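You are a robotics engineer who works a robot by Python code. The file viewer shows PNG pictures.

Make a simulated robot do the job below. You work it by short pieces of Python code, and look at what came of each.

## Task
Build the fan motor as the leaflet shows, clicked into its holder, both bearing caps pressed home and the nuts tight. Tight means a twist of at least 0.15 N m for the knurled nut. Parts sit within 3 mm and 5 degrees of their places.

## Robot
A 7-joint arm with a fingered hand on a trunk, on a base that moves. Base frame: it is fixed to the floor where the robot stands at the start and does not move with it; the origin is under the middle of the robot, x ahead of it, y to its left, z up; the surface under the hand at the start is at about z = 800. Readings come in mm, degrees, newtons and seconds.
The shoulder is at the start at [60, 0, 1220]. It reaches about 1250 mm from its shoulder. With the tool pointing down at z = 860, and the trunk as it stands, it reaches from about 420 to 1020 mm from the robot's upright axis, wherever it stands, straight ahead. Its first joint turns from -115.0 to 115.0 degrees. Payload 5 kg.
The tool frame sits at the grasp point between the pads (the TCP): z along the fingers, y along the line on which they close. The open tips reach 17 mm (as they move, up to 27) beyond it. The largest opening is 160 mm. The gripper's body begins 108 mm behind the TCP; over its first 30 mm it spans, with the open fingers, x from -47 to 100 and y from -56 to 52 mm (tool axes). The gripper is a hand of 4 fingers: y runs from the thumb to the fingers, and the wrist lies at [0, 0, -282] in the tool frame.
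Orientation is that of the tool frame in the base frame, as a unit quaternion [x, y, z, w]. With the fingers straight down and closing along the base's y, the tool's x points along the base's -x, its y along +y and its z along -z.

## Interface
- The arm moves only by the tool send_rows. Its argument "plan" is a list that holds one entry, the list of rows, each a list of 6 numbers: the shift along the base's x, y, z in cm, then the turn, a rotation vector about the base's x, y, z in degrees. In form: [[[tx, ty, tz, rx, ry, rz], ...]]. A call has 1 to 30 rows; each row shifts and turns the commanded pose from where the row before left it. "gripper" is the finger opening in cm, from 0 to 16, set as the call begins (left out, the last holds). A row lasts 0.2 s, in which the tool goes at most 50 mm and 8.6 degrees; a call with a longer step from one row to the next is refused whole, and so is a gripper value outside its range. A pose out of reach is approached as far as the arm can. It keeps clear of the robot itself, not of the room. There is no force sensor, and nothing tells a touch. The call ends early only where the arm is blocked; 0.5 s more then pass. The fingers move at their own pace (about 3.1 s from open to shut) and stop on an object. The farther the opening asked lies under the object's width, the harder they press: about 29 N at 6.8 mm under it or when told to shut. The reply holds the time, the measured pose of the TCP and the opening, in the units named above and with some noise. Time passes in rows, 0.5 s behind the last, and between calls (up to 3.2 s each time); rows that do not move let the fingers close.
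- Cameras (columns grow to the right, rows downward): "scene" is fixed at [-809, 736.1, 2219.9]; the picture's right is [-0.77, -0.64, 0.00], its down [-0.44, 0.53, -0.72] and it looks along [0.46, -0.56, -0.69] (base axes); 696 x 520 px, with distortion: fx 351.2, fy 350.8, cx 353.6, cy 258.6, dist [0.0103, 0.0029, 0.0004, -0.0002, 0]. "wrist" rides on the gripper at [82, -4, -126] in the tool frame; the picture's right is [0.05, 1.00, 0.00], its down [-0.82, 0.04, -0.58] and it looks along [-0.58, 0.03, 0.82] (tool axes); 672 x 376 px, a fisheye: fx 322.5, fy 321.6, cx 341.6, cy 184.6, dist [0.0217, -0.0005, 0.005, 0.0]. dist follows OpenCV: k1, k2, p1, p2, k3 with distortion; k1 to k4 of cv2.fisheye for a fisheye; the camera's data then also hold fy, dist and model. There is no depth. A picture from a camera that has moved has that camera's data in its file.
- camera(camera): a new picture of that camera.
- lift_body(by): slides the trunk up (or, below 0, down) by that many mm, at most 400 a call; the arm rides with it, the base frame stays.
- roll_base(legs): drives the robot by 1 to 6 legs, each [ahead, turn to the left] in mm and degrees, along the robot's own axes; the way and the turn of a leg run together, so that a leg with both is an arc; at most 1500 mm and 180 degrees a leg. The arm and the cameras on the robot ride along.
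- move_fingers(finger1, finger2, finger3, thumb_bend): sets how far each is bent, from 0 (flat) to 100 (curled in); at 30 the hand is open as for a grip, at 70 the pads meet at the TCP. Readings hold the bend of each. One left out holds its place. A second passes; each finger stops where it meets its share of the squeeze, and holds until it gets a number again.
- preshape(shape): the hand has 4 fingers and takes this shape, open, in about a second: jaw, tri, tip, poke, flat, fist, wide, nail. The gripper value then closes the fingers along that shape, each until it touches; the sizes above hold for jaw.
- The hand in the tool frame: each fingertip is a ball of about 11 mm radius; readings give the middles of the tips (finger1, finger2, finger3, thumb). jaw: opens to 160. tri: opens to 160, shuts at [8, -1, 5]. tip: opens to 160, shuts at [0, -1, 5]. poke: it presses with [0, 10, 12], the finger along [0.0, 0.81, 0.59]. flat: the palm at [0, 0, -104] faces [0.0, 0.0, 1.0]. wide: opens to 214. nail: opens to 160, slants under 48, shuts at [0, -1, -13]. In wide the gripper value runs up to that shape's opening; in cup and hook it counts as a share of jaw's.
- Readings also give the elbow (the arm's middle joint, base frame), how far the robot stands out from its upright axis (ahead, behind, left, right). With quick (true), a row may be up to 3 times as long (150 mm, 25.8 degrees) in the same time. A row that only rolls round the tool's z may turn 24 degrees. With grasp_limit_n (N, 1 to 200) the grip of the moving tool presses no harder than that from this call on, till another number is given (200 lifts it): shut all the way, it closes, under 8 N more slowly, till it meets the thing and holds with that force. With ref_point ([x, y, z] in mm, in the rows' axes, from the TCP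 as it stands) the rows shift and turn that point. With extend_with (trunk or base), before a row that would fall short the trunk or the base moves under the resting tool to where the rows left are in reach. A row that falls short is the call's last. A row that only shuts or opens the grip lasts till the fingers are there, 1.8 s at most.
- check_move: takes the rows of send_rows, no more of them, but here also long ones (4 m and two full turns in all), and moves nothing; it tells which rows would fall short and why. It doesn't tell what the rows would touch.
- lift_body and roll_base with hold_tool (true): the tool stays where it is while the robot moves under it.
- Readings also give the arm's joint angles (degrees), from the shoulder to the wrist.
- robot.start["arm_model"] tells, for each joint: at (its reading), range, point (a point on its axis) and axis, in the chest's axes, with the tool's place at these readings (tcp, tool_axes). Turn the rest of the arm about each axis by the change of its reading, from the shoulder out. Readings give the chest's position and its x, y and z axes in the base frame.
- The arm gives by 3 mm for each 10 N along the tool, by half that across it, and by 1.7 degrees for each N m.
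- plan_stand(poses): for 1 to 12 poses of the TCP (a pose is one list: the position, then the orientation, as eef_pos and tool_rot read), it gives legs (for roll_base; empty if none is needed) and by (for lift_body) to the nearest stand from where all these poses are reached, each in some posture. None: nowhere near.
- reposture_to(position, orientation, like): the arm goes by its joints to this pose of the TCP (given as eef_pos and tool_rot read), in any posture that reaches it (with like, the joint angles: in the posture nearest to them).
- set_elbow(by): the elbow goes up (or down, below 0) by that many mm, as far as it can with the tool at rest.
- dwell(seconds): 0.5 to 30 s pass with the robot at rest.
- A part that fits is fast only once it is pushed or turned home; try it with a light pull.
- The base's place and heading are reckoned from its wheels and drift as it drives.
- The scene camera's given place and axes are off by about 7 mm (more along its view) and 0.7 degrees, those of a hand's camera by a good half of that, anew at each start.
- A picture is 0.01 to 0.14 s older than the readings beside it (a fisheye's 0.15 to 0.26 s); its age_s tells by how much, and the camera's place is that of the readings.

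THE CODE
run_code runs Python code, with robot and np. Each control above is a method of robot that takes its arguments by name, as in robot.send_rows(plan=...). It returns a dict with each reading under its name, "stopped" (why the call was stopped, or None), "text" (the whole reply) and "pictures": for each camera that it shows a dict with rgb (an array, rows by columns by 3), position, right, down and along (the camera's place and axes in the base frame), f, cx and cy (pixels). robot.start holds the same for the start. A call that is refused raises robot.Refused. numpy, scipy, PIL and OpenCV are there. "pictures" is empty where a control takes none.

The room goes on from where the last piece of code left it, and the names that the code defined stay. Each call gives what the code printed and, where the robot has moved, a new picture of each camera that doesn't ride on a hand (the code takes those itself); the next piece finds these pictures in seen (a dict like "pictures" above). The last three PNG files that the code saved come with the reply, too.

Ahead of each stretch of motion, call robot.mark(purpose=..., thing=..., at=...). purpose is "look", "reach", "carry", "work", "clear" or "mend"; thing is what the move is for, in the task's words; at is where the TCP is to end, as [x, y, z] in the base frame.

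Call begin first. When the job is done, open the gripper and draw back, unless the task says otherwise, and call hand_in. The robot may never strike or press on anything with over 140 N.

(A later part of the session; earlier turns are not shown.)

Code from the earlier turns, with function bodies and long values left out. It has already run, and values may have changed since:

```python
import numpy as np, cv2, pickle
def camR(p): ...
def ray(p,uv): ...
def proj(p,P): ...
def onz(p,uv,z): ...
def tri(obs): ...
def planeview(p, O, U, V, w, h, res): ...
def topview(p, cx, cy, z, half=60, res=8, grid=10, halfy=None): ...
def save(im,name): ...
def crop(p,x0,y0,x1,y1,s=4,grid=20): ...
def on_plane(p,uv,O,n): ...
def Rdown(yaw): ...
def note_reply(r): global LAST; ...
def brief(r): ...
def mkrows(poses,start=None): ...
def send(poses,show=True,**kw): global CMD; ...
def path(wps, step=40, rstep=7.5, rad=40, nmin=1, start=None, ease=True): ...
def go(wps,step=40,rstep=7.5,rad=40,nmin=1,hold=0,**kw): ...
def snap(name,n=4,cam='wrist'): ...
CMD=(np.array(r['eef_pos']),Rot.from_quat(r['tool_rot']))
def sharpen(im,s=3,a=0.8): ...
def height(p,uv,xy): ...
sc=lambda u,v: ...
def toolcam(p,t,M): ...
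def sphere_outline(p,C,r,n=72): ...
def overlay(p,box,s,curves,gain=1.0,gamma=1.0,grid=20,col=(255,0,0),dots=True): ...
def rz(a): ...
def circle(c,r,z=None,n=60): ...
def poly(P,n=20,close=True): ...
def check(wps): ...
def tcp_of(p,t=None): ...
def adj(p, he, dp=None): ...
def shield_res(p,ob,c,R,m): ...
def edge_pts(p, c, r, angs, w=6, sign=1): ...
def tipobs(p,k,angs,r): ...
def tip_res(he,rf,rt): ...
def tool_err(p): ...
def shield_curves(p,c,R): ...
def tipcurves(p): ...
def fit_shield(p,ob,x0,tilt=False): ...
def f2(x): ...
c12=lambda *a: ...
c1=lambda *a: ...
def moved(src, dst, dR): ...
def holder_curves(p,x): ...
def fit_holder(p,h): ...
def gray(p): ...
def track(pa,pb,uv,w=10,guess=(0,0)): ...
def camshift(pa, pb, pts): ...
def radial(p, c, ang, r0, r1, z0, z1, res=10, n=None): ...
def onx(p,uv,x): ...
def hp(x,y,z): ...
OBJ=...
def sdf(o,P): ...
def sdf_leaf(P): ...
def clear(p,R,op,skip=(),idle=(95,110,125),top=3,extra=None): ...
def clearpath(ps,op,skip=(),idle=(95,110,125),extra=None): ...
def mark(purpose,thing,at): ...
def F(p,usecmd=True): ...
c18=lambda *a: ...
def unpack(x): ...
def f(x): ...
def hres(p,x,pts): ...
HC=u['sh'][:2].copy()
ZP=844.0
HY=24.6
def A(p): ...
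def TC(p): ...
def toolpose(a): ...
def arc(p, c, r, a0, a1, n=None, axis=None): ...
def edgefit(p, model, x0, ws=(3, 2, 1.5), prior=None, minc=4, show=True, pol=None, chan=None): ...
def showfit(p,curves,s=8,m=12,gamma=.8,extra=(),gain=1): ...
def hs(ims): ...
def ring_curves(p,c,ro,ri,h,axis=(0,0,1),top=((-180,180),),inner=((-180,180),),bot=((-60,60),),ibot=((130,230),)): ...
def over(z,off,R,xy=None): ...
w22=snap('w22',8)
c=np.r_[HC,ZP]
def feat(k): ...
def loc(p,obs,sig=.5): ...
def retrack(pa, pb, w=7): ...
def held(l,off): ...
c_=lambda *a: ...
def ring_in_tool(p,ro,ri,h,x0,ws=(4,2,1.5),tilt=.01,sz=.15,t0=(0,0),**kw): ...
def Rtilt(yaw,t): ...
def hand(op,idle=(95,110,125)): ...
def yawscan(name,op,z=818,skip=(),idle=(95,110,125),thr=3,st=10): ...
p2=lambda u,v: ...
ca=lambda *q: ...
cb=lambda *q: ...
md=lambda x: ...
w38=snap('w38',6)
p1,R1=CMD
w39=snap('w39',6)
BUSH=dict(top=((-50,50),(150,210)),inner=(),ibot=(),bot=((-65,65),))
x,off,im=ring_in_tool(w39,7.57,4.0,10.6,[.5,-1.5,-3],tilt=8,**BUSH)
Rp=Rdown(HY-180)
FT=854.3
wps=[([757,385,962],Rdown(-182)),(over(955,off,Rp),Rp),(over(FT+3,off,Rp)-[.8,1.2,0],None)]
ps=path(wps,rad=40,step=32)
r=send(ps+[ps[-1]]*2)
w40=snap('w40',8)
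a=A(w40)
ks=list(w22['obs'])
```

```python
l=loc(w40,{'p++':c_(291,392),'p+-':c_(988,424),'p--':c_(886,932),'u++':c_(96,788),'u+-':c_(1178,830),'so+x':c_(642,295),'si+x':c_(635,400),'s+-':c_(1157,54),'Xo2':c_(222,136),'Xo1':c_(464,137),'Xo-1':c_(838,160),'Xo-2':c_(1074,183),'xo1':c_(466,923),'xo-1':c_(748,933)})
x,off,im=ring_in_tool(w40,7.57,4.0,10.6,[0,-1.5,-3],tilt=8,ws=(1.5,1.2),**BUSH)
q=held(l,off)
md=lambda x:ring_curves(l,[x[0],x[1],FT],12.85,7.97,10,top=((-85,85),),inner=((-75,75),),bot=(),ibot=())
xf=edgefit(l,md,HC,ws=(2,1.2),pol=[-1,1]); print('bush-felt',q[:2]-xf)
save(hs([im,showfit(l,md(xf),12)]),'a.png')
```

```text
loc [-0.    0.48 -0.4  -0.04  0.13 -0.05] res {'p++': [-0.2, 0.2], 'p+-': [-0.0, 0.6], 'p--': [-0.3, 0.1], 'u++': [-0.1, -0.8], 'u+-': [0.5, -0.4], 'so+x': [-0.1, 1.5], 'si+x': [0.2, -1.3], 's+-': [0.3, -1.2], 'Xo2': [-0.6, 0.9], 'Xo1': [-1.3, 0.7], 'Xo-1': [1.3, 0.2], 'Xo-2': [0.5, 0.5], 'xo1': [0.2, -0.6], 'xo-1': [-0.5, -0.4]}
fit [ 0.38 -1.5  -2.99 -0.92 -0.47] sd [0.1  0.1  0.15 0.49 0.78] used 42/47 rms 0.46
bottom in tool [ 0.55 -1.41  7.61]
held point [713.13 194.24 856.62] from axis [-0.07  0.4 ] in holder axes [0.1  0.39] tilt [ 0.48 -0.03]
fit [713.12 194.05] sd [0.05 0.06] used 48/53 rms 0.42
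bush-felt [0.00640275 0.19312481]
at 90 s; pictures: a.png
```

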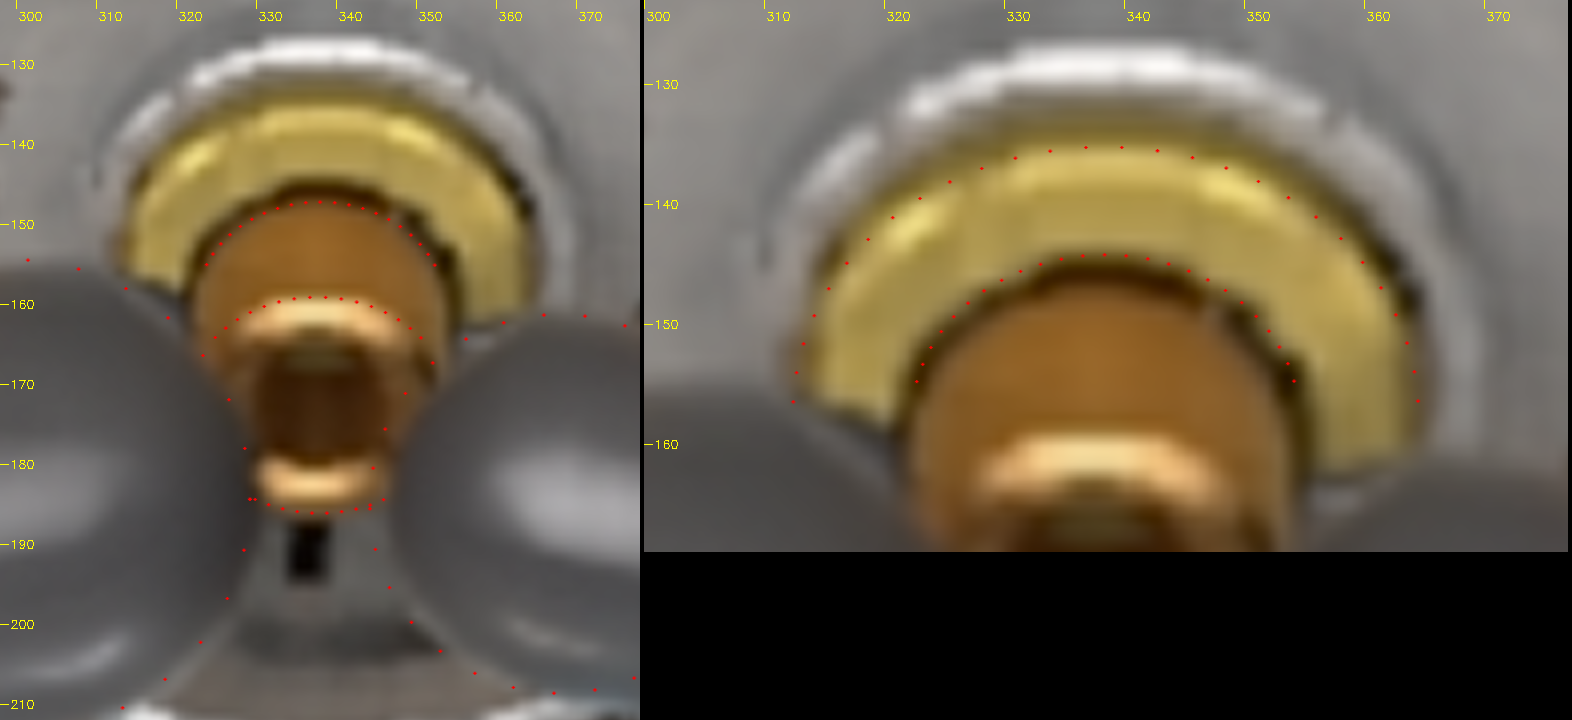

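```python
p1,R1=CMD
r=send([(p1+[0,0,-d],R1) for d in (2,4.5,7.2,7.2,7.2)])
w41=snap('w41',8); l=retrack(w40,w41); q=held(l,off)
x,off2,im=ring_in_tool(w41,7.57,4.0,10.6,[0,-1.5,-3],tilt=8,ws=(2,1.2),top=((-50,50),(150,210)),inner=(),ibot=(),bot=())
save(im,'a.png')
```

```text
t 91.0 pos [712.6, 192.3, 855.5] err [-0.4  1.1 -2.3] rerr [ 0.06  0.25 -0.11] grip 5.2 stop None q [14.7, 43.1, -18.1, 121.4, 36.7, 21.2, 43.5]
loc [ 0.19  0.24 -0.26  0.04  0.06 -0.05] res {'p++': [-0.1, 0.2], 'p+-': [0.0, 1.0], 'p--': [-0.7, -0.3], 'u++': [-0.0, -1.0], 'u+-': [0.5, -0.2], 'so+x': [-0.6, 1.7], 'si+x': [0.1, -0.9], 's+-': [0.4, -1.3], 'Xo2': [-1.1, 1.3], 'Xo1': [-1.2, 0.3], 'Xo-1': [1.4, 0.0], 'Xo-2': [0.9, 1.1], 'xo1': [0.6, -0.2], 'xo-1': [-0.6, -0.2]}
held point [713.21 193.84 848.39] from axis [ 0.01 -0.  ] in holder axes [ 0.01 -0.01] tilt [ 0.34 -0.06]
fit [ 0.18 -1.31 -3.01  2.74 -5.03] sd [0.12 0.17 0.15 0.92 2.93] used 24/26 rms 0.25
bottom in tool [-0.33 -0.38  7.54]
at 91 s; pictures: scene, a.png
```

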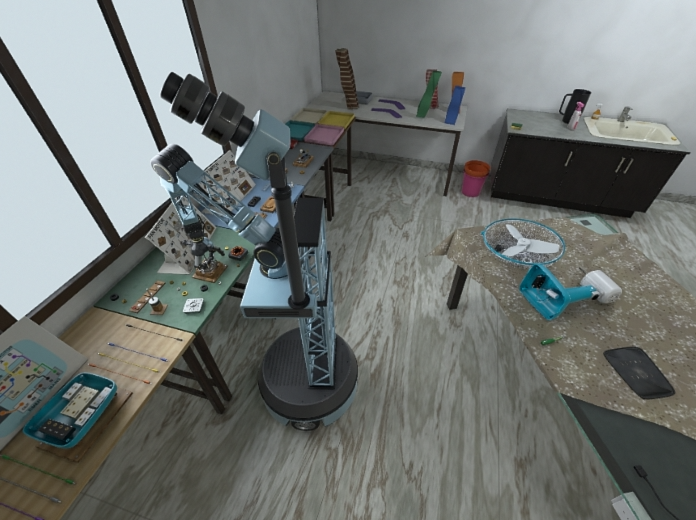

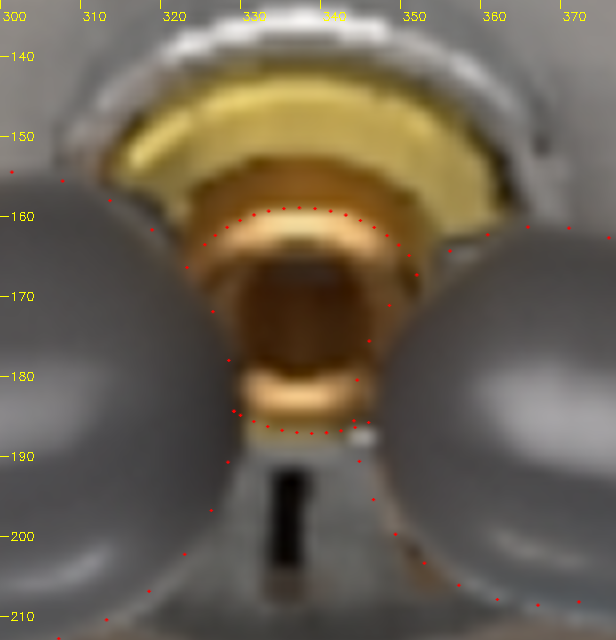

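```python
mark('clear','bronze bush',CMD[0]+[0,0,12])
p1,R1=CMD
r=send([(p1+[0,0,d],R1) for d in (0.2,.5,1.5,5,12,12,12)],gripper=2.2)
w42=snap('w42',8); l=retrack(w40,w42)
md=lambda x:[arc(l,[x[0],x[1],x[2]],7.57,-180,180)]
save(showfit(l,[circle(np.r_[HC,855],7.57),circle(np.r_[HC,FT],12.85)],10),'a.png')
del OBJ['bushB']; OBJ['capA']=(623.5,281.5,19,800,820)
yawscan('capA',42,809,idle=(105,125),thr=0,st=5)
```

```text
t 93.7 pos [712.3, 192.4, 869.5] err [-0.7  1.2 -0.3] rerr [ 0.06  0.25 -0.  ] grip 21.5 stop None q [13.7, 41.8, -19.3, 121.6, 35.9, 22.4, 44.2]
loc [ 0.45  0.25  0.6   0.06 -0.04 -0.08] res {'p++': [-0.0, 0.2], 'p+-': [-0.3, 0.6], 'p--': [-0.7, 0.2], 'u++': [-0.0, -0.7], 'u+-': [0.7, -0.1], 'so+x': [-0.7, 3.6], 'si+x': [0.2, -0.7], 's+-': [0.3, -1.1], 'Xo2': [-0.4, 0.7], 'Xo1': [-1.1, 0.4], 'Xo-1': [1.3, -0.0], 'Xo-2': [1.0, 0.3], 'xo1': [0.3, -0.9], 'xo-1': [-0.4, -0.7]}
capA [(-280, 5.9, 'front'), (-275, 13.6, 'hbase'), (-270, 16.8, 'hbase'), (-265, 16.4, 'stud1'), (-260, 9.4, 'stud1'), (-255, 2.6, 'stud1'), (-225, 0.9, 'stud1'), (-220, 7.7, 'stud1'), (-215, 11.2, 'spacerA'), (-210, 9.3, 'stud3'), (-205, 8.5, 'stud3'), (-200, 9.1, 'spacerA'), (-195, 8.7, 'hbase'), (-65, 5.3, 'spacerB'), (-60, 1.8, 'spacerB'), (-55, 1.0, 'nutB'), (-25, 4.9, 'feltB'), (80, 5.9, 'front'), (85, 13.6, 'hbase'), (90, 16.8, 'hbase'), (95, 16.4, 'stud1'), (100, 9.4, 'stud1')]
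at 94 s; pictures: scene, a.png
```

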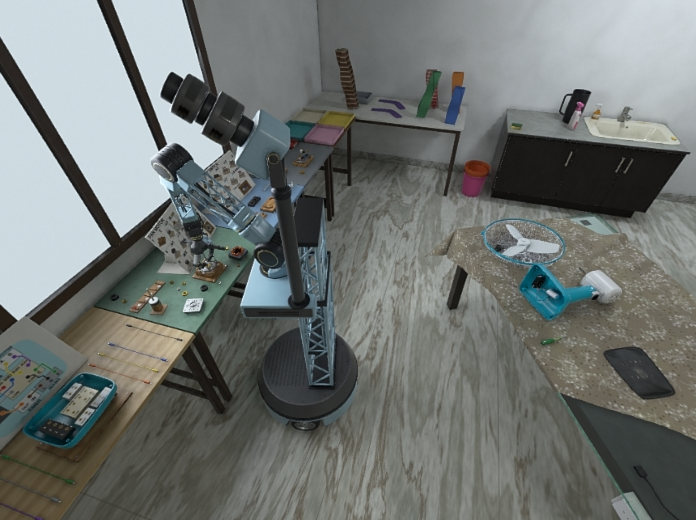

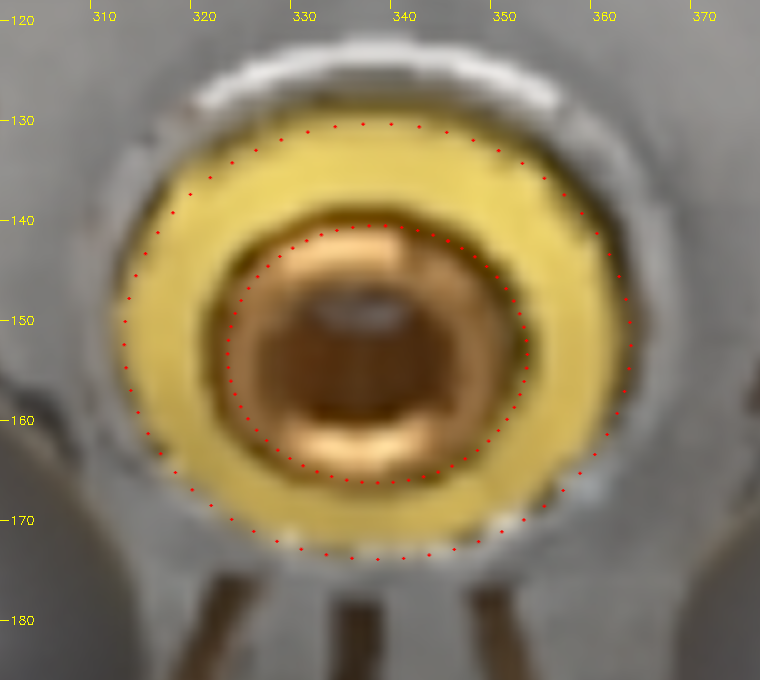

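```python
yawscan('spacerA',26,807,idle=(105,125),thr=2,st=5,skip=('capA',))
Rg=Rdown(-212); G=np.array([623.5,281.5,810])-[.8,.8,0]; p0=CMD[0]
wps=[(np.r_[p0[:2],950],None),([635,270,950],Rdown(-200)),(G+[0,0,70],Rg),(G+[0,0,16],None)]
ps=path(wps,rad=35,step=32); print(len(ps),clearpath(ps,42,skip=('capA',),idle=(124,)))
mark('reach','bearing cap',G)
r=send(ps+[ps[-1]]*2,gripper=4.2); print(r['fingertips'])
w43=snap('w43',8); a=A(w43)
save(overlay(a,(0,0,672,376),2,[proj(a,circle([623.5,281.5,816],19))],gamma=.8,grid=40),'a.png')
save(overlay(a,(280,90,400,210),8,[],gamma=.6,grid=10),'b.png')
```

```text
spacerA [(-220, 2.7, 'hbase'), (-215, 4.6, 'hbase'), (-210, 6.5, 'hbase'), (-205, 8.4, 'hbase'), (-200, 2.6, 'stud1'), (-165, 5.7, 'stud1'), (-40, 3.6, 'hbase'), (-35, 6.4, 'hbase'), (-30, 8.5, 'hbase'), (-25, 10.5, 'hbase'), (-20, 12.4, 'hbase'), (-15, 14.3, 'hbase'), (-10, 9.4, 'front'), (-5, 2.4, 'front'), (15, 9.8, 'front'), (20, 5.1, 'front'), (40, 5.5, 'front'), (45, 7.5, 'stud1'), (50, 6.8, 'hbase'), (55, 3.0, 'hblock')]
14 [(14.6, 'stud1'), (17.0, 'stud3'), (17.3, 'stud0'), (19.8, 'stud2'), (24.2, 'spacerA')]
t 97.0 pos [621.8, 281.6, 826.8] err [-0.9  0.9  0.8] rerr [-0.09 -0.33  0.42] grip 38.6 stop None q [-2.1, 45.3, -21.5, 129.1, 63.7, 16.7, 86.5]
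[[29.6, 125.6, -15.1], [0.0, 31.1, -12.1], [-29.4, 122.0, -11.3], [0.0, -33.4, -14.1]]
at 97 s; pictures: scene, a.png, b.png
```

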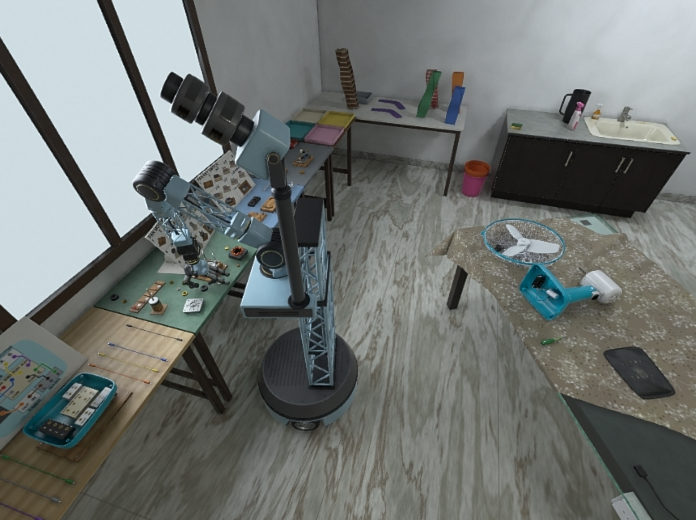

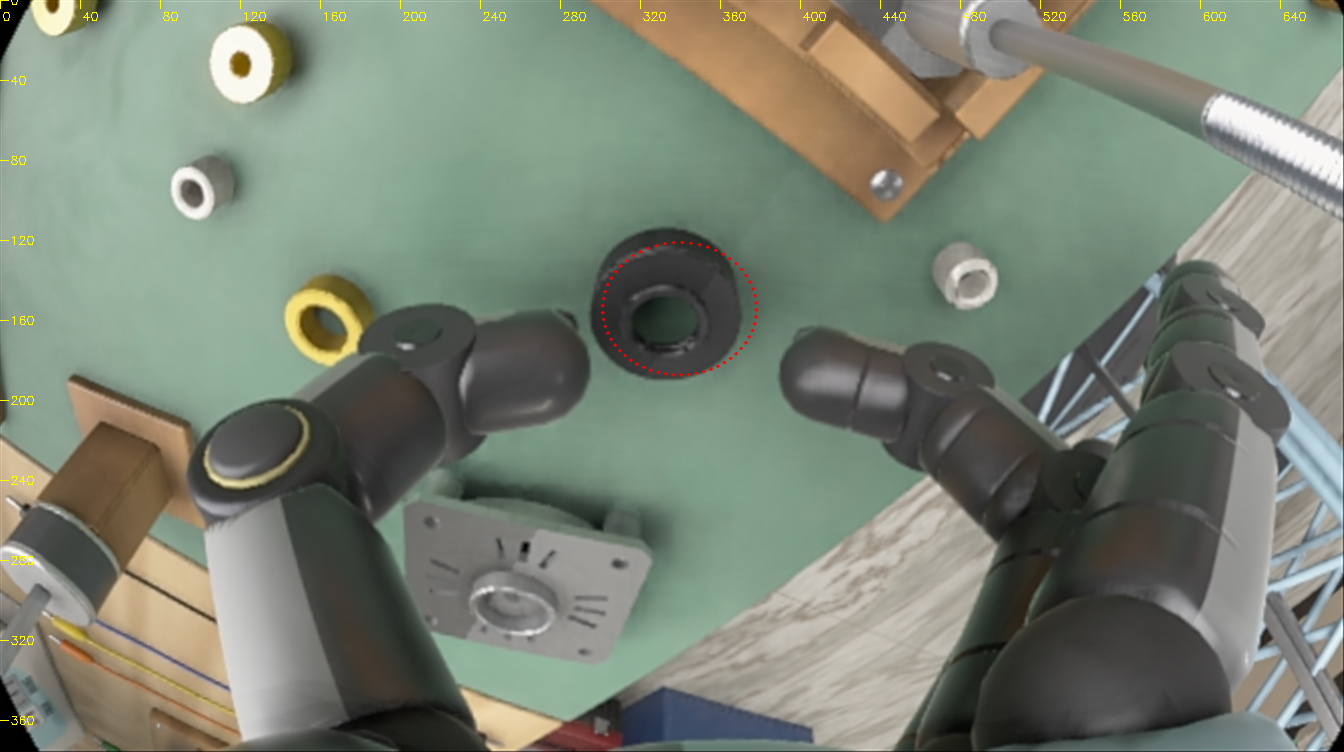

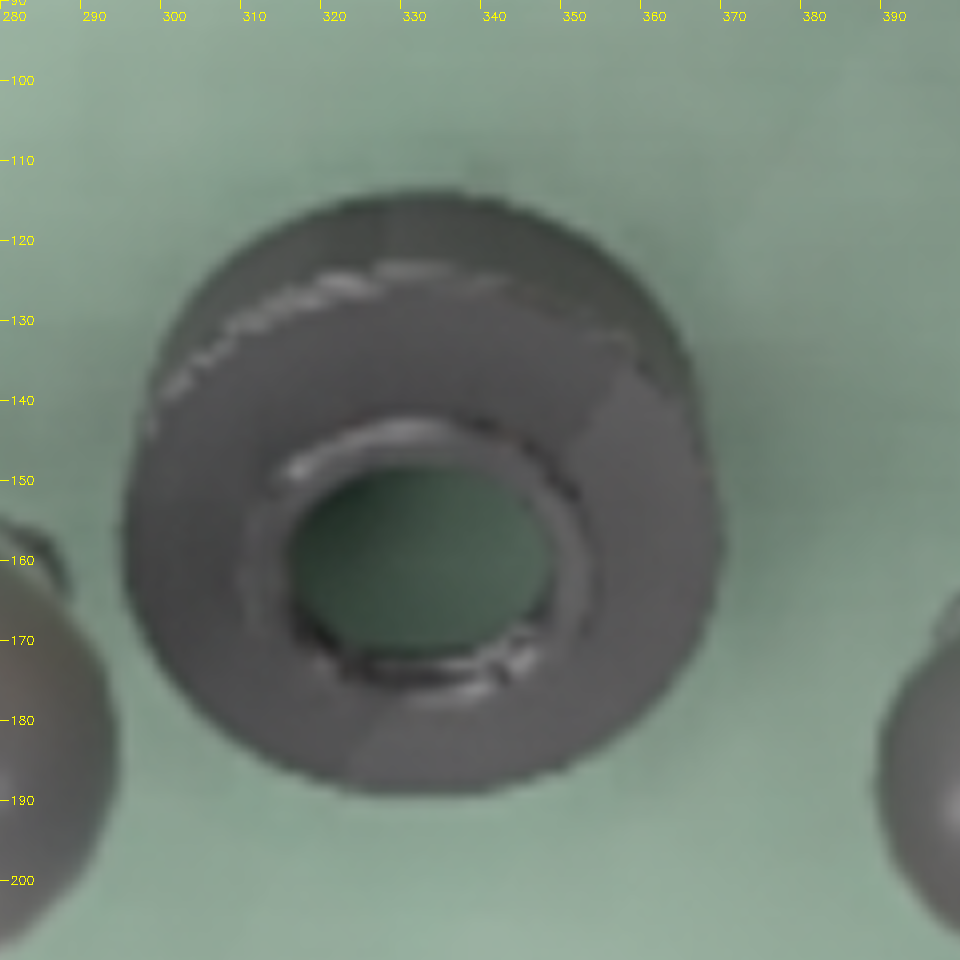

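```python
l=loc(w43,{'s-+':[443,92.3],'b-+':[443,109.5],'yo-2':[458.3,70.5],'yo-1':[400.6,23]})
def cap_curves(p,c,R,H,ri,hb,axis=(0,0,1),full=True):
    ax=np.array(axis,float); ax/=np.linalg.norm(ax); c=np.array(c,float)  # c: bottom centre
    o=[arc(p,c,R,-62,62,axis=ax) if full else arc(p,c,R,-55,55,axis=ax),arc(p,c+ax*H,R,*((75,285) if full else (140,220)),axis=ax),arc(p,c+ax*(H+hb),ri,-70,70,axis=ax)]
    return o
md=lambda x:cap_curves(l,[x[0],x[1],800],x[2],x[3],8.2,x[4])
X=onz(l,[332.7,156],815)[0]
xc=edgefit(l,md,[X[0],X[1],18.7,15,2.5],ws=(4,2,1.2)); im1=showfit(l,md(xc),8,gamma=.6)
X=onz(l,[486,142],812)[0]
md2=lambda x:ring_curves(l,[x[0],x[1],800+x[4]],x[2],x[3],x[4],top=((-180,180),),inner=((-180,180),),ibot=(),bot=((-90,20),))
xsA=edgefit(l,md2,[X[0],X[1],7.7,4.2,11]); im2=showfit(l,md2(xsA),10,gamma=1.5)
X=onz(l,[96,96],812)[0]
md3=lambda x:ring_curves(l,[x[0],x[1],800+x[4]],x[2],x[3],x[4],top=((-180,180),),inner=((-180,180),),ibot=(),bot=((-160,-30),))
xsB=edgefit(l,md3,[X[0],X[1],7.7,4.2,11]); im3=showfit(l,md3(xsB),10,gamma=1.5)
save(hs([im1,np.vstack([im2[:480,:520],im3[:450,:520]]) if im2.shape[1]>=520 and im3.shape[1]>=520 else im2]),'a.png'); save(im3,'b.png')
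e,Rt=toolpose(l); print(e,Rt.inv().apply([xc[0],xc[1],800]-e))
```

```text
loc [-0.36  0.88 -4.04  0.07  0.08 -0.17] res {'s-+': [0.2, -0.1], 'b-+': [-0.3, 1.6], 'yo-2': [-2.3, -0.1], 'yo-1': [1.3, -0.1]}
fit [623.89 285.89  18.56  13.47  -2.74] sd [0.11 0.08 0.1  0.34 0.2 ] used 75/78 rms 0.29
fit [593.83 212.     7.57   4.23   9.59] sd [0.16 0.07 0.04 0.04 0.23] used 125/138 rms 0.48
fit [719.99 374.61   7.51   4.01  13.22] sd [0.04 0.17 0.04 0.03 0.18] used 140/141 rms 0.31
[621.49724887 282.55303731 822.38010398] [ 0.22815442 -4.08911954 22.38235806]
at 97 s; pictures: a.png, b.png
```

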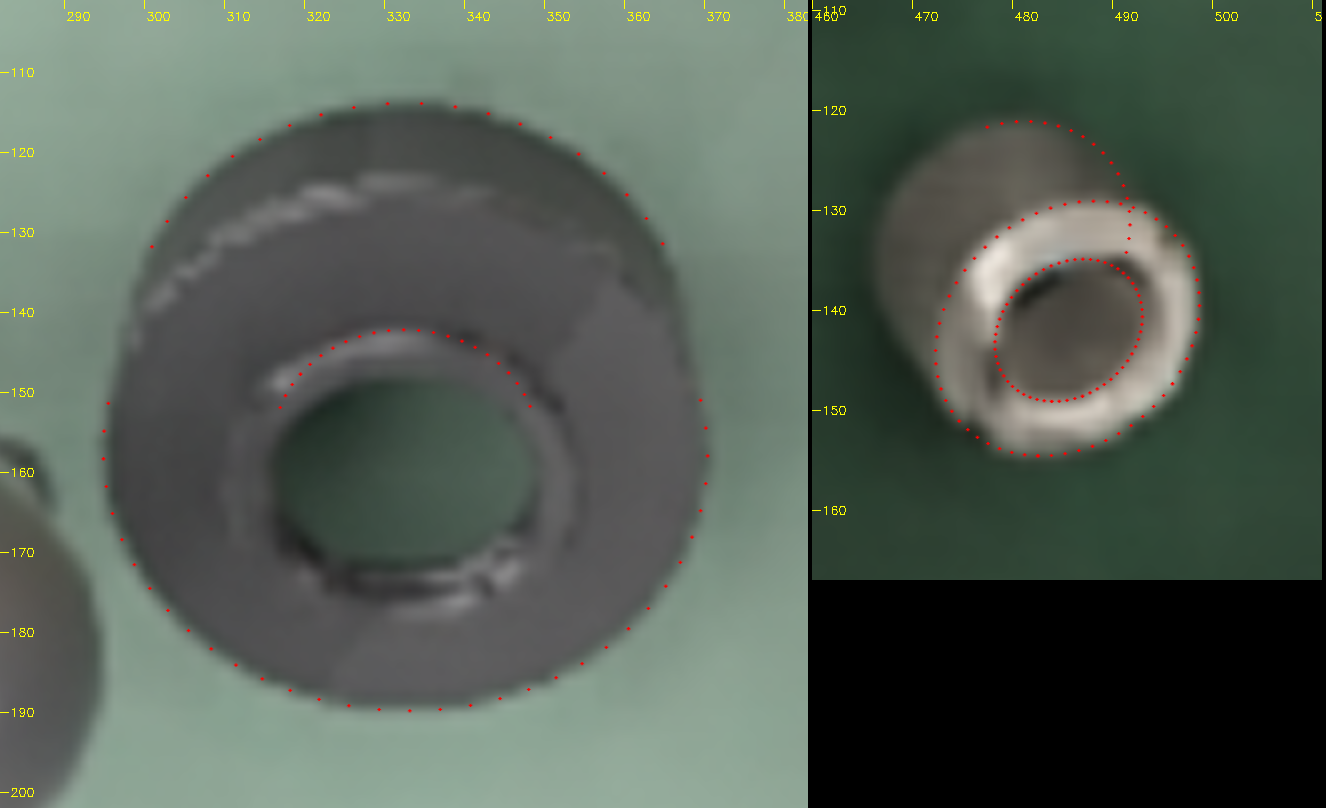

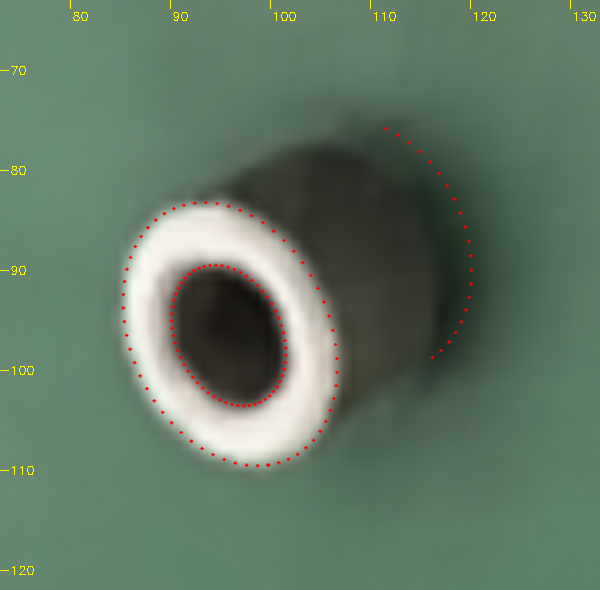

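```python
l=A(w43)
def cap_curves(p,c,R,H,axis=(0,0,1),full=True):
    ax=np.array(axis,float); ax/=np.linalg.norm(ax); c=np.array(c,float)
    return [arc(p,c,R,-60,60,axis=ax),arc(p,c+ax*H,R,*((75,285) if full else (150,210)),axis=ax),arc(p,c+ax*(H+1.5),8.3,-60,60,axis=ax)]
md=lambda x:cap_curves(l,[x[0],x[1],800],x[2],x[3])
xc=edgefit(l,md,[xc[0],xc[1],19,14],ws=(3,2,1.2),pol=[1,1,1])
e,Rt=toolpose(l); t_=Rt.inv().apply([xc[0],xc[1],800]-e); print(e,t_)
p1=CMD[0]+Rt.apply(t_-[0,-1.2,8.0]); R1=CMD[1]
ps=[(CMD[0]+(p1-CMD[0])*[.8,.8,.25],R1),(p1+[0,0,6],R1),(p1,R1),(p1,R1),(p1,R1)]
r=send(ps); w44=snap('w44',6); l=A(w44)
md=lambda x:cap_curves(l,[x[0],x[1],800],x[2],x[3],full=False)
x=edgefit(l,md,xc,ws=(4,2,1.2),pol=[1,1,1]); e,Rt=toolpose(l); print(e,Rt.inv().apply([x[0],x[1],800]-e))
save(showfit(l,md(x),7,35,gamma=.6,extra=tipcurves(w44)),'a.png')
```

```text
fit [622.48 286.05  18.93  14.33] sd [0.12 0.09 0.11 0.38] used 70/75 rms 0.32
[621.8555202  281.67657529 826.41643683] [-1.86807113 -4.05023471 26.40943596]
t 98.2 pos [622.9, 285.5, 806.9] err [ 0.2  1.4 -0.7] rerr [-0.09 -0.33  0.42] grip 38.6 stop None q [0.2, 47.2, -18.5, 128.1, 66.0, 14.5, 84.3]
fit [622.96 285.75  18.7   14.58] sd [0.25 0.15 0.23 0.6 ] used 39/50 rms 0.42
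[623.26500229 285.1188441  806.88576488] [-0.61349152 -0.37173763  6.88369062]
at 98 s; pictures: scene, a.png
```

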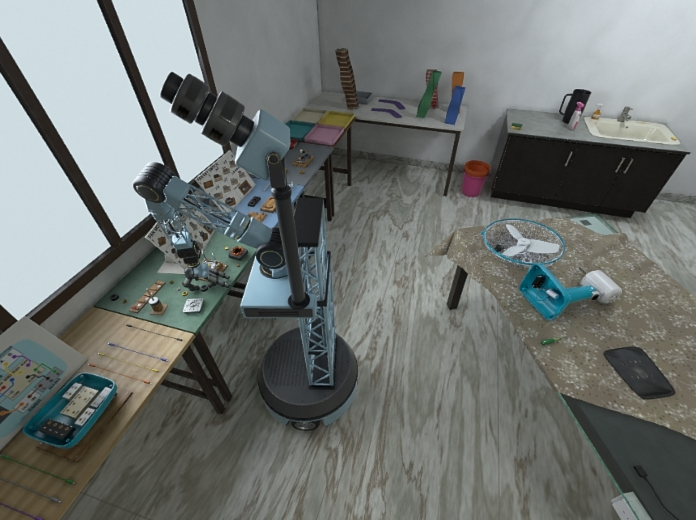

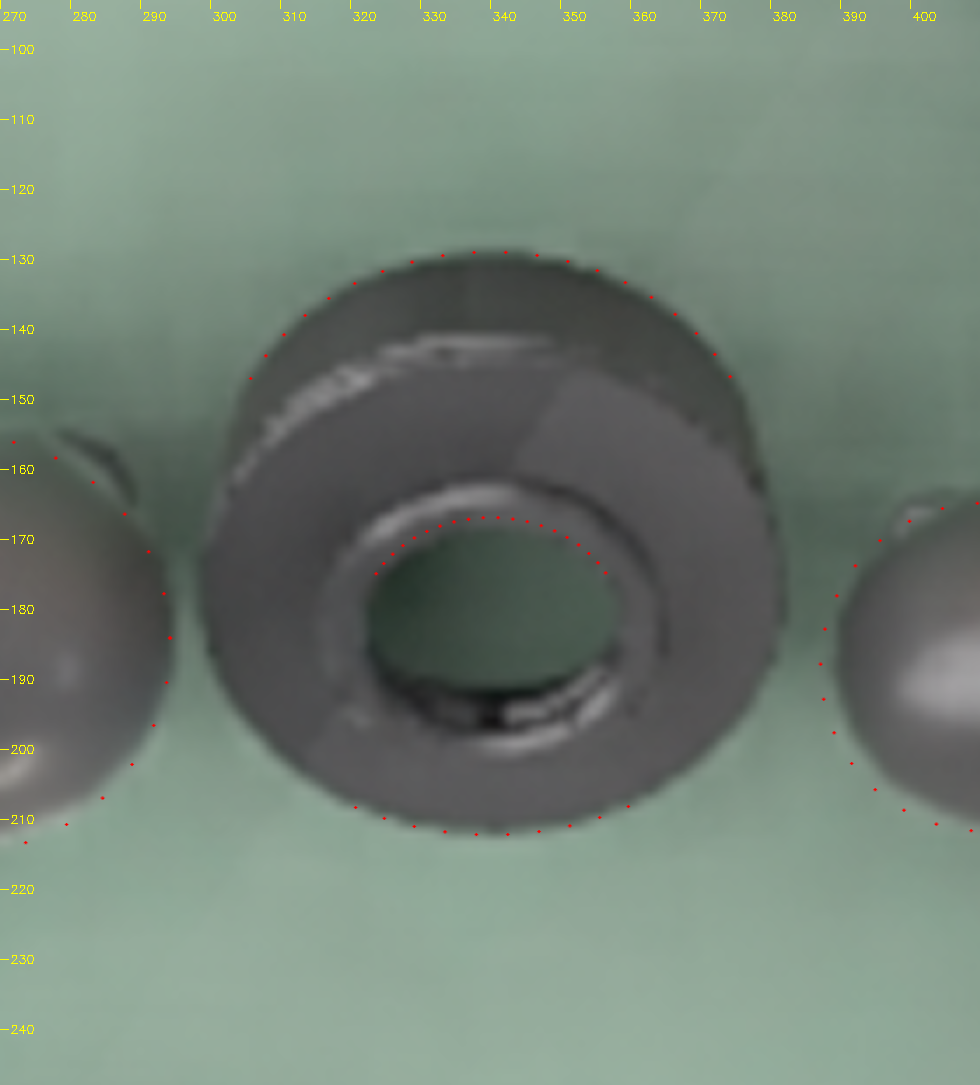

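```python
p1=CMD[0]+CMD[1].apply([-.4,.6,-2.5]); R1=CMD[1]
r=send([(p1,R1)])
r=send([(p1,R1)]*4,gripper=0,grasp_limit_n=7); print(r['fingertips'],r['bend'])
w45=snap('w45',4)
mark('carry','bearing cap',[*HC,855])
r=send([(p1+[0,0,d],R1) for d in (5,13,21,29,35,35)],grasp_limit_n=12); print(r['fingertips'],r['bend'])
w46=snap('w46',6)
def cap_in_tool(p,z,t0=(0,0)):
    t=TC(p); md=lambda x:cap_curves(t,x[:3],18.8,14.5,axis=(np.radians(x[3]),np.radians(x[4]),-1),full=False)
    x=edgefit(t,md,[0,-1,z,*t0],ws=(4,2,1.2),prior=lambda y:np.r_[y[3:]/5,(y[2]-z)/.15]); return x,showfit(t,md(x),6,20,gamma=.6)
x5_,im5=cap_in_tool(w45,9.4); x,im=cap_in_tool(w46,9.4); save(hs([im5,im]),'a.png'); off=x[:3]
```

```text
t 98.6 pos [622.3, 284.4, 810.5] err [0.3 0.6 0.4] rerr [-0.09 -0.33  0.42] grip 38.6 stop None q [0.0, 46.9, -18.8, 128.4, 65.8, 14.7, 84.5]
t 100.5 pos [622.1, 283.9, 811.0] err [0.1 0.1 0.9] rerr [-0.39 -0.13  0.31] grip 30.1 stop None q [-0.7, 47.0, -19.4, 128.3, 65.3, 15.1, 85.2]
[[29.9, 102.9, 1.1], [0.6, 24.7, -12.3], [-30.5, 103.8, 1.4], [0.1, -27.4, -14.3]] [21.0, 68.0, 20.0, 52.0]
t 101.9 pos [622.8, 283.9, 844.5] err [ 0.8  0.1 -0.6] rerr [-0.03 -0.11  0.42] grip 28.0 stop None q [-4.8, 43.6, -24.5, 129.5, 61.1, 18.9, 89.4]
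[[29.9, 94.3, 5.0], [0.6, 24.7, -12.3], [-29.2, 95.1, 4.6], [-0.5, -28.3, -13.4]] [27.0, 68.0, 27.0, 53.0]
fit [-0.35 -0.3   9.4  -1.12  2.03] sd [0.11 0.1  0.13 0.43 0.65] used 47/50 rms 0.36
fit [-0.18  0.01  9.89 -1.73  0.81] sd [0.16 0.1  0.25 0.24 0.38] used 50/50 rms 0.15
at 102 s; pictures: scene, a.png
```

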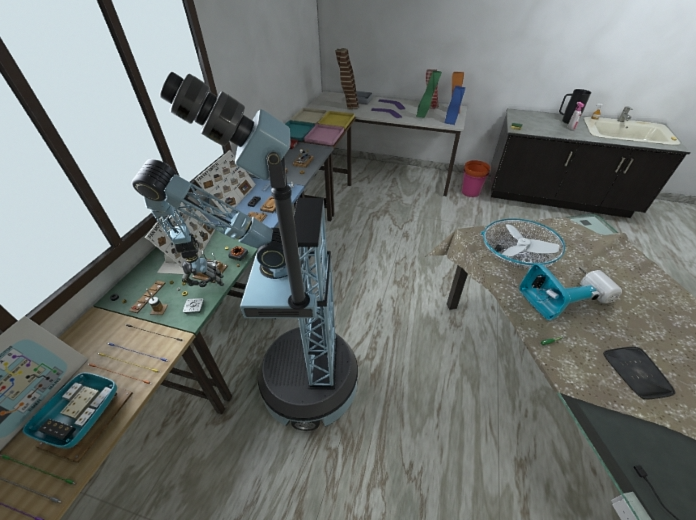

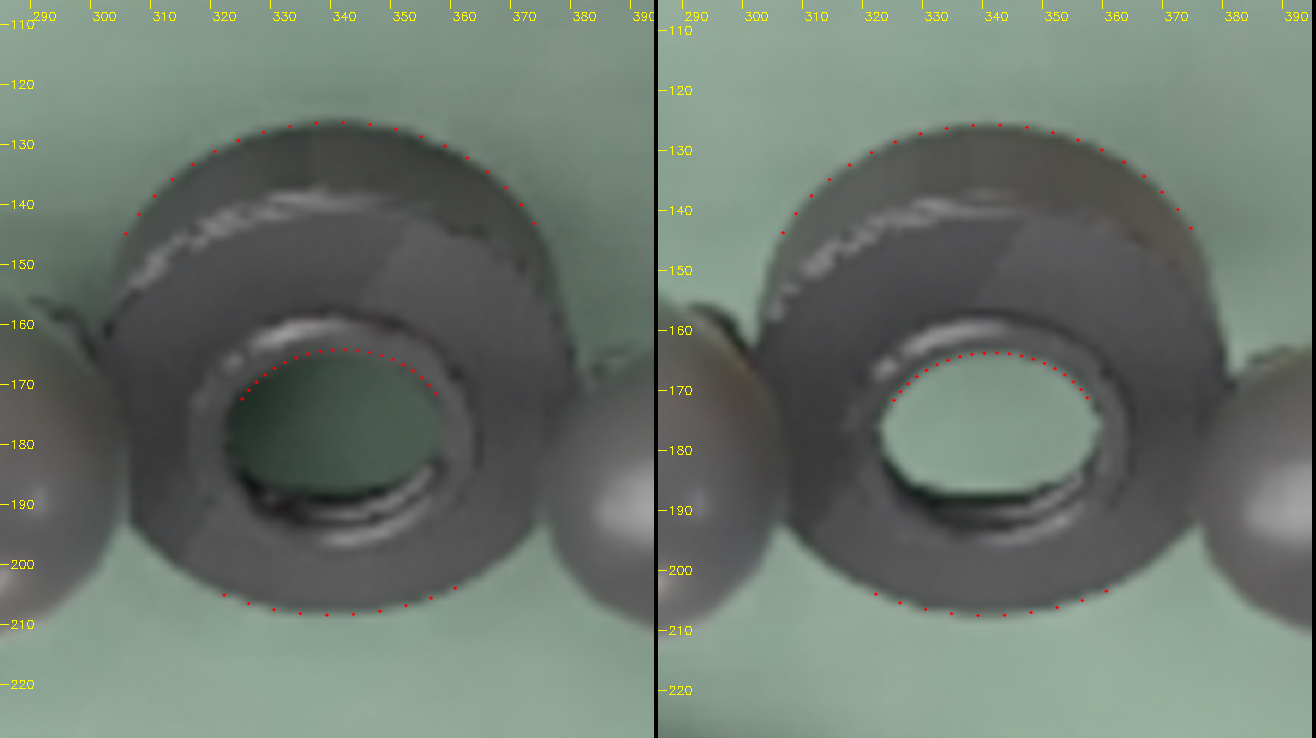

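```python
OBJ['spacerA']=(593.5,211.5,7.5,800,811); del OBJ['capA']
wps=[([632,275,965],Rdown(-197)),(over(955,off,Rp),Rp),(over(858,off,Rp)-[.1,1.0,0],None)]
ps=path(wps,rad=35,step=32); print(len(ps),clearpath(ps,29,idle=(95,),extra=[[0,0,0,19]]))
r=send(ps+[ps[-1]]*2)
w47=snap('w47',8); l=retrack(w40,w47); x,im=cap_in_tool(w47,10); off=x[:3]; q=held(l,off)
save(overlay(l,(240,70,440,240),6,[proj(l,circle(c,15.5,ZP+7)),proj(l,circle(c,15.5,ZP))],gamma=.8),'a.png')
```

```text
13 [(-0.1, 'hblock'), (15.1, 'stud1'), (15.6, 'stud3'), (16.0, 'post1'), (16.6, 'post3')]
t 105.0 pos [713.1, 193.3, 866.6] err [-0.2  0.4 -1.3] rerr [0.09 0.14 0.22] grip 28.0 stop None q [13.2, 42.2, -19.6, 121.5, 36.8, 22.2, 43.5]
loc [-0.49  1.63 -0.06 -0.03  0.07 -0.13] res {'p++': [-0.0, 0.2], 'p+-': [0.0, 0.5], 'p--': [-0.6, -0.3], 'u++': [-0.2, -0.9], 'u+-': [0.8, -0.2], 'so+x': [-0.1, 2.0], 'si+x': [0.3, -0.6], 's+-': [0.2, -1.1], 'Xo2': [-0.7, 0.9], 'Xo1': [-1.1, 0.8], 'Xo-1': [1.5, 0.2], 'Xo-2': [0.6, 0.7], 'xo1': [0.2, -0.5], 'xo-1': [-1.6, -0.2]}
fit [-0.14 -0.02 10.   -2.05  0.82] sd [0.1  0.1  0.13 0.35 0.44] used 46/50 rms 0.30
held point [713.04 195.17 857.1 ] from axis [-0.16  1.33] in holder axes [0.41 1.27] tilt [0.22 0.01]
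at 105 s; pictures: scene, a.png
```

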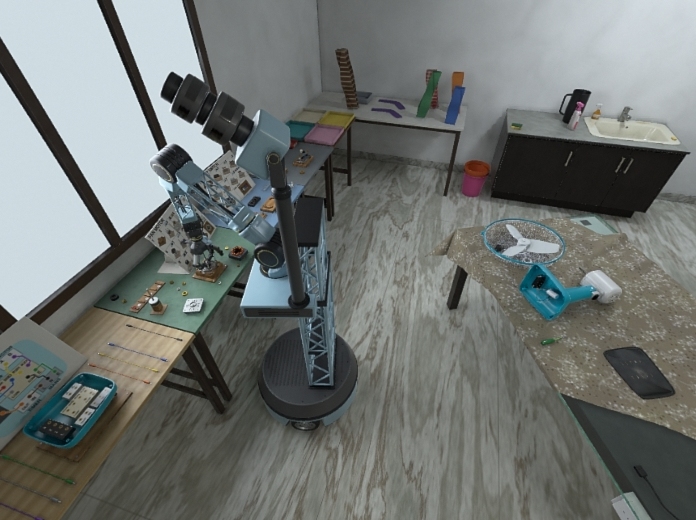

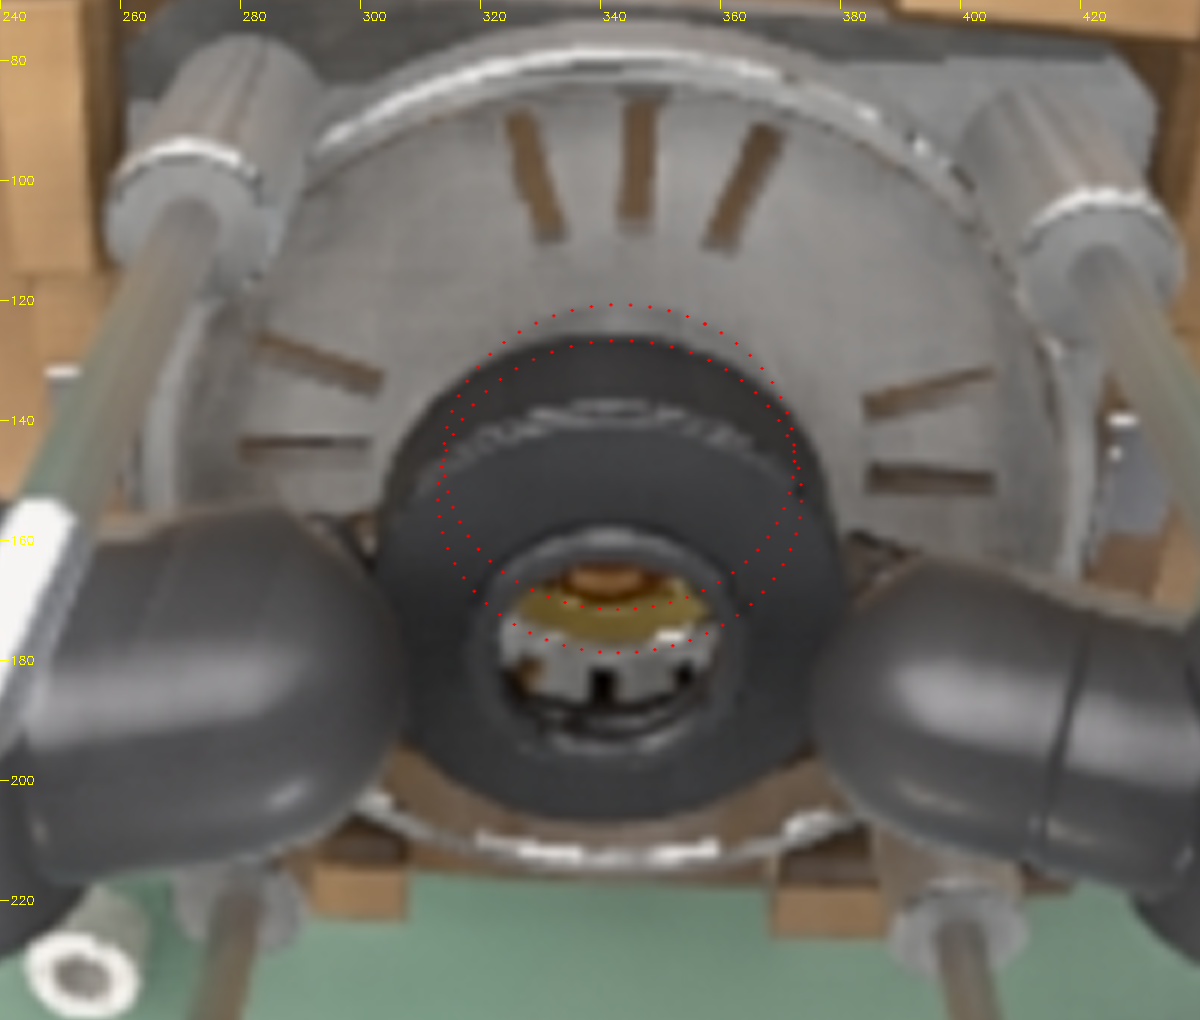

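```python
p1=CMD[0]+np.r_[HC,852.5]-q; R1=CMD[1]
r=send([(p1+[0,0,3],R1),(p1,R1),(p1,R1),(p1,R1)])
w48=snap('w48',8); l=retrack(w40,w48); x,im=cap_in_tool(w48,10); q=held(l,x[:3])
```

```text
t 105.9 pos [713.6, 193.9, 862.4] err [ 0.2  2.3 -0.9] rerr [0.11 0.02 0.22] grip 28.0 stop None q [13.7, 42.6, -19.1, 121.5, 37.1, 21.6, 43.1]
loc [ 0.45 -0.77  0.06 -0.08  0.12 -0.08] res {'p++': [-0.0, 0.1], 'p+-': [-0.2, 0.6], 'p--': [-0.4, -0.4], 'u++': [0.0, -0.7], 'u+-': [0.3, -0.2], 'so+x': [-0.3, 1.1], 'si+x': [0.2, -0.3], 's+-': [0.5, -1.6], 'Xo2': [-0.5, 0.8], 'Xo1': [-1.3, 0.3], 'Xo-1': [1.4, -0.2], 'Xo-2': [0.7, 0.6], 'xo1': [0.5, -1.3], 'xo-1': [-5.4, 1.7]}
fit [-1.12  0.6  10.01  7.12 -6.14] sd [0.11 0.12 0.14 0.38 0.57] used 45/50 rms 0.47
held point [712.87 192.68 852.56] from axis [-0.33 -1.16] in holder axes [-0.78 -0.92] tilt [0.23 0.04]
at 106 s; pictures: scene
```

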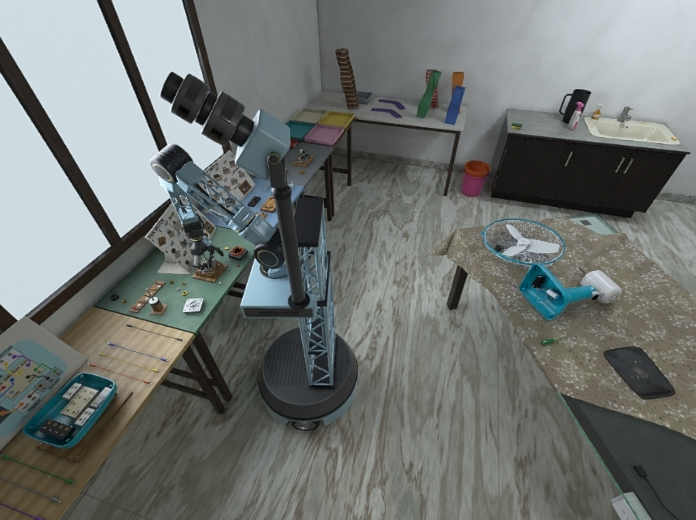

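```python
save(hs([overlay(w47,(290,110,395,220),6.5,[],gamma=.6,grid=10),overlay(w48,(290,110,395,220),6.5,[],gamma=.6,grid=10)]),'a.png')
print(held(l,off))
```

```text
held point [713.5  193.67 852.57] from axis [ 0.3  -0.18] in holder axes [ 0.2  -0.29] tilt [0.23 0.04]
[713.50079839 193.66677969 852.57047376]
at 106 s; pictures: a.png
```

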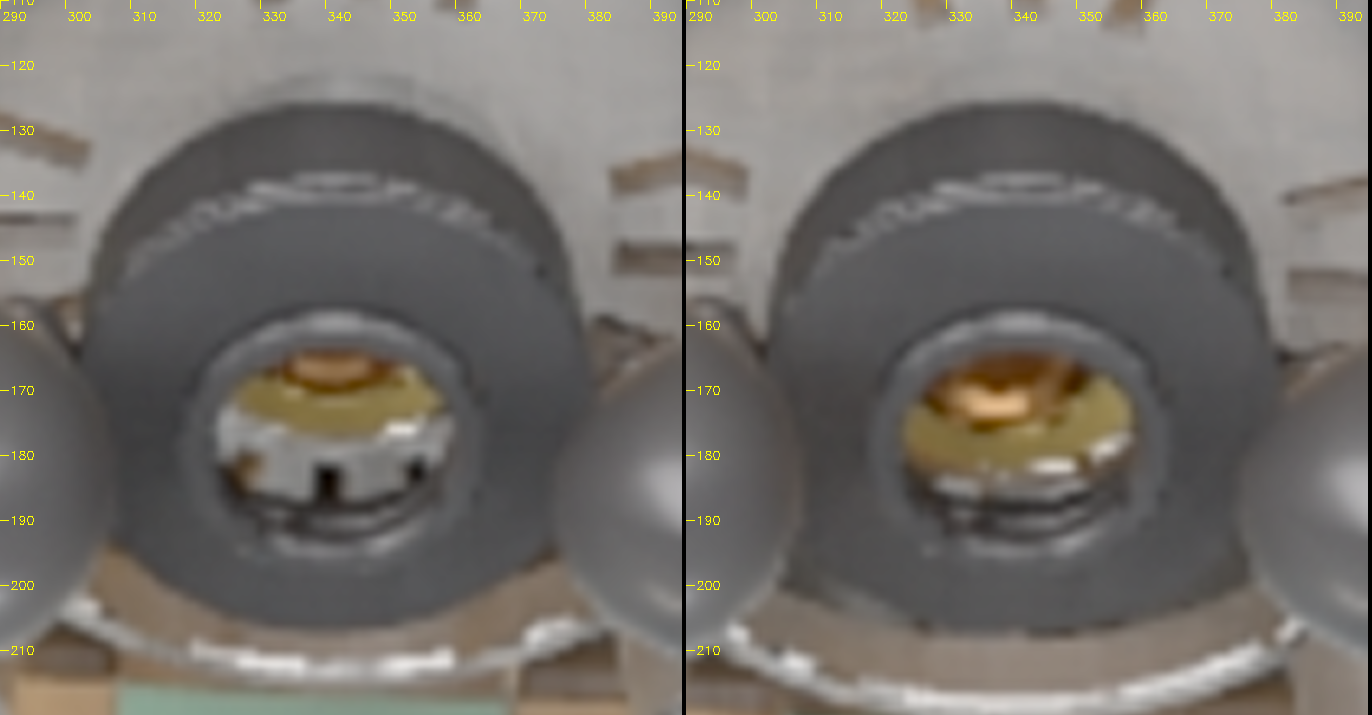

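```python
p1=CMD[0]+[-.2,.1,0]; R1=CMD[1]
r=send([(p1+[0,0,-d],R1) for d in (2,4,6,8.3,8.3,8.3)])
w49=snap('w49',8); l=retrack(w40,w49); q=held(l,off)
save(hs([overlay(w48,(290,110,395,220),6.5,[],gamma=.6,grid=10),overlay(w49,(290,110,395,220),6.5,[proj(l,cc) for cc in cap_curves(l,c,18.8,14.5)],gamma=.6,grid=10)]),'a.png')
```

```text
t 107.2 pos [713.9, 193.9, 856.1] err [0.7 2.2 1.1] rerr [0.11 0.02 0.22] grip 28.0 stop None q [14.3, 43.2, -18.3, 121.5, 37.5, 20.8, 42.6]
loc [-0.12  0.94  0.03 -0.03  0.04 -0.16] res {'p++': [-0.1, 0.1], 'p+-': [0.1, 0.7], 'p--': [-0.5, -0.1], 'u++': [-0.2, -0.5], 'u+-': [0.5, -0.4], 'so+x': [-0.0, 1.0], 'si+x': [0.1, -0.1], 's+-': [0.4, -1.7], 'Xo2': [-1.0, 1.3], 'Xo1': [-1.6, 0.4], 'Xo-1': [1.6, 0.1], 'Xo-2': [1.0, 0.9], 'xo1': [0.1, -0.6], 'xo-1': [-1.7, -0.9]}
held point [712.86 193.29 845.46] from axis [-0.34 -0.56] in holder axes [-0.54 -0.36] tilt [ 0.1  -0.01]
at 107 s; pictures: scene, a.png
```

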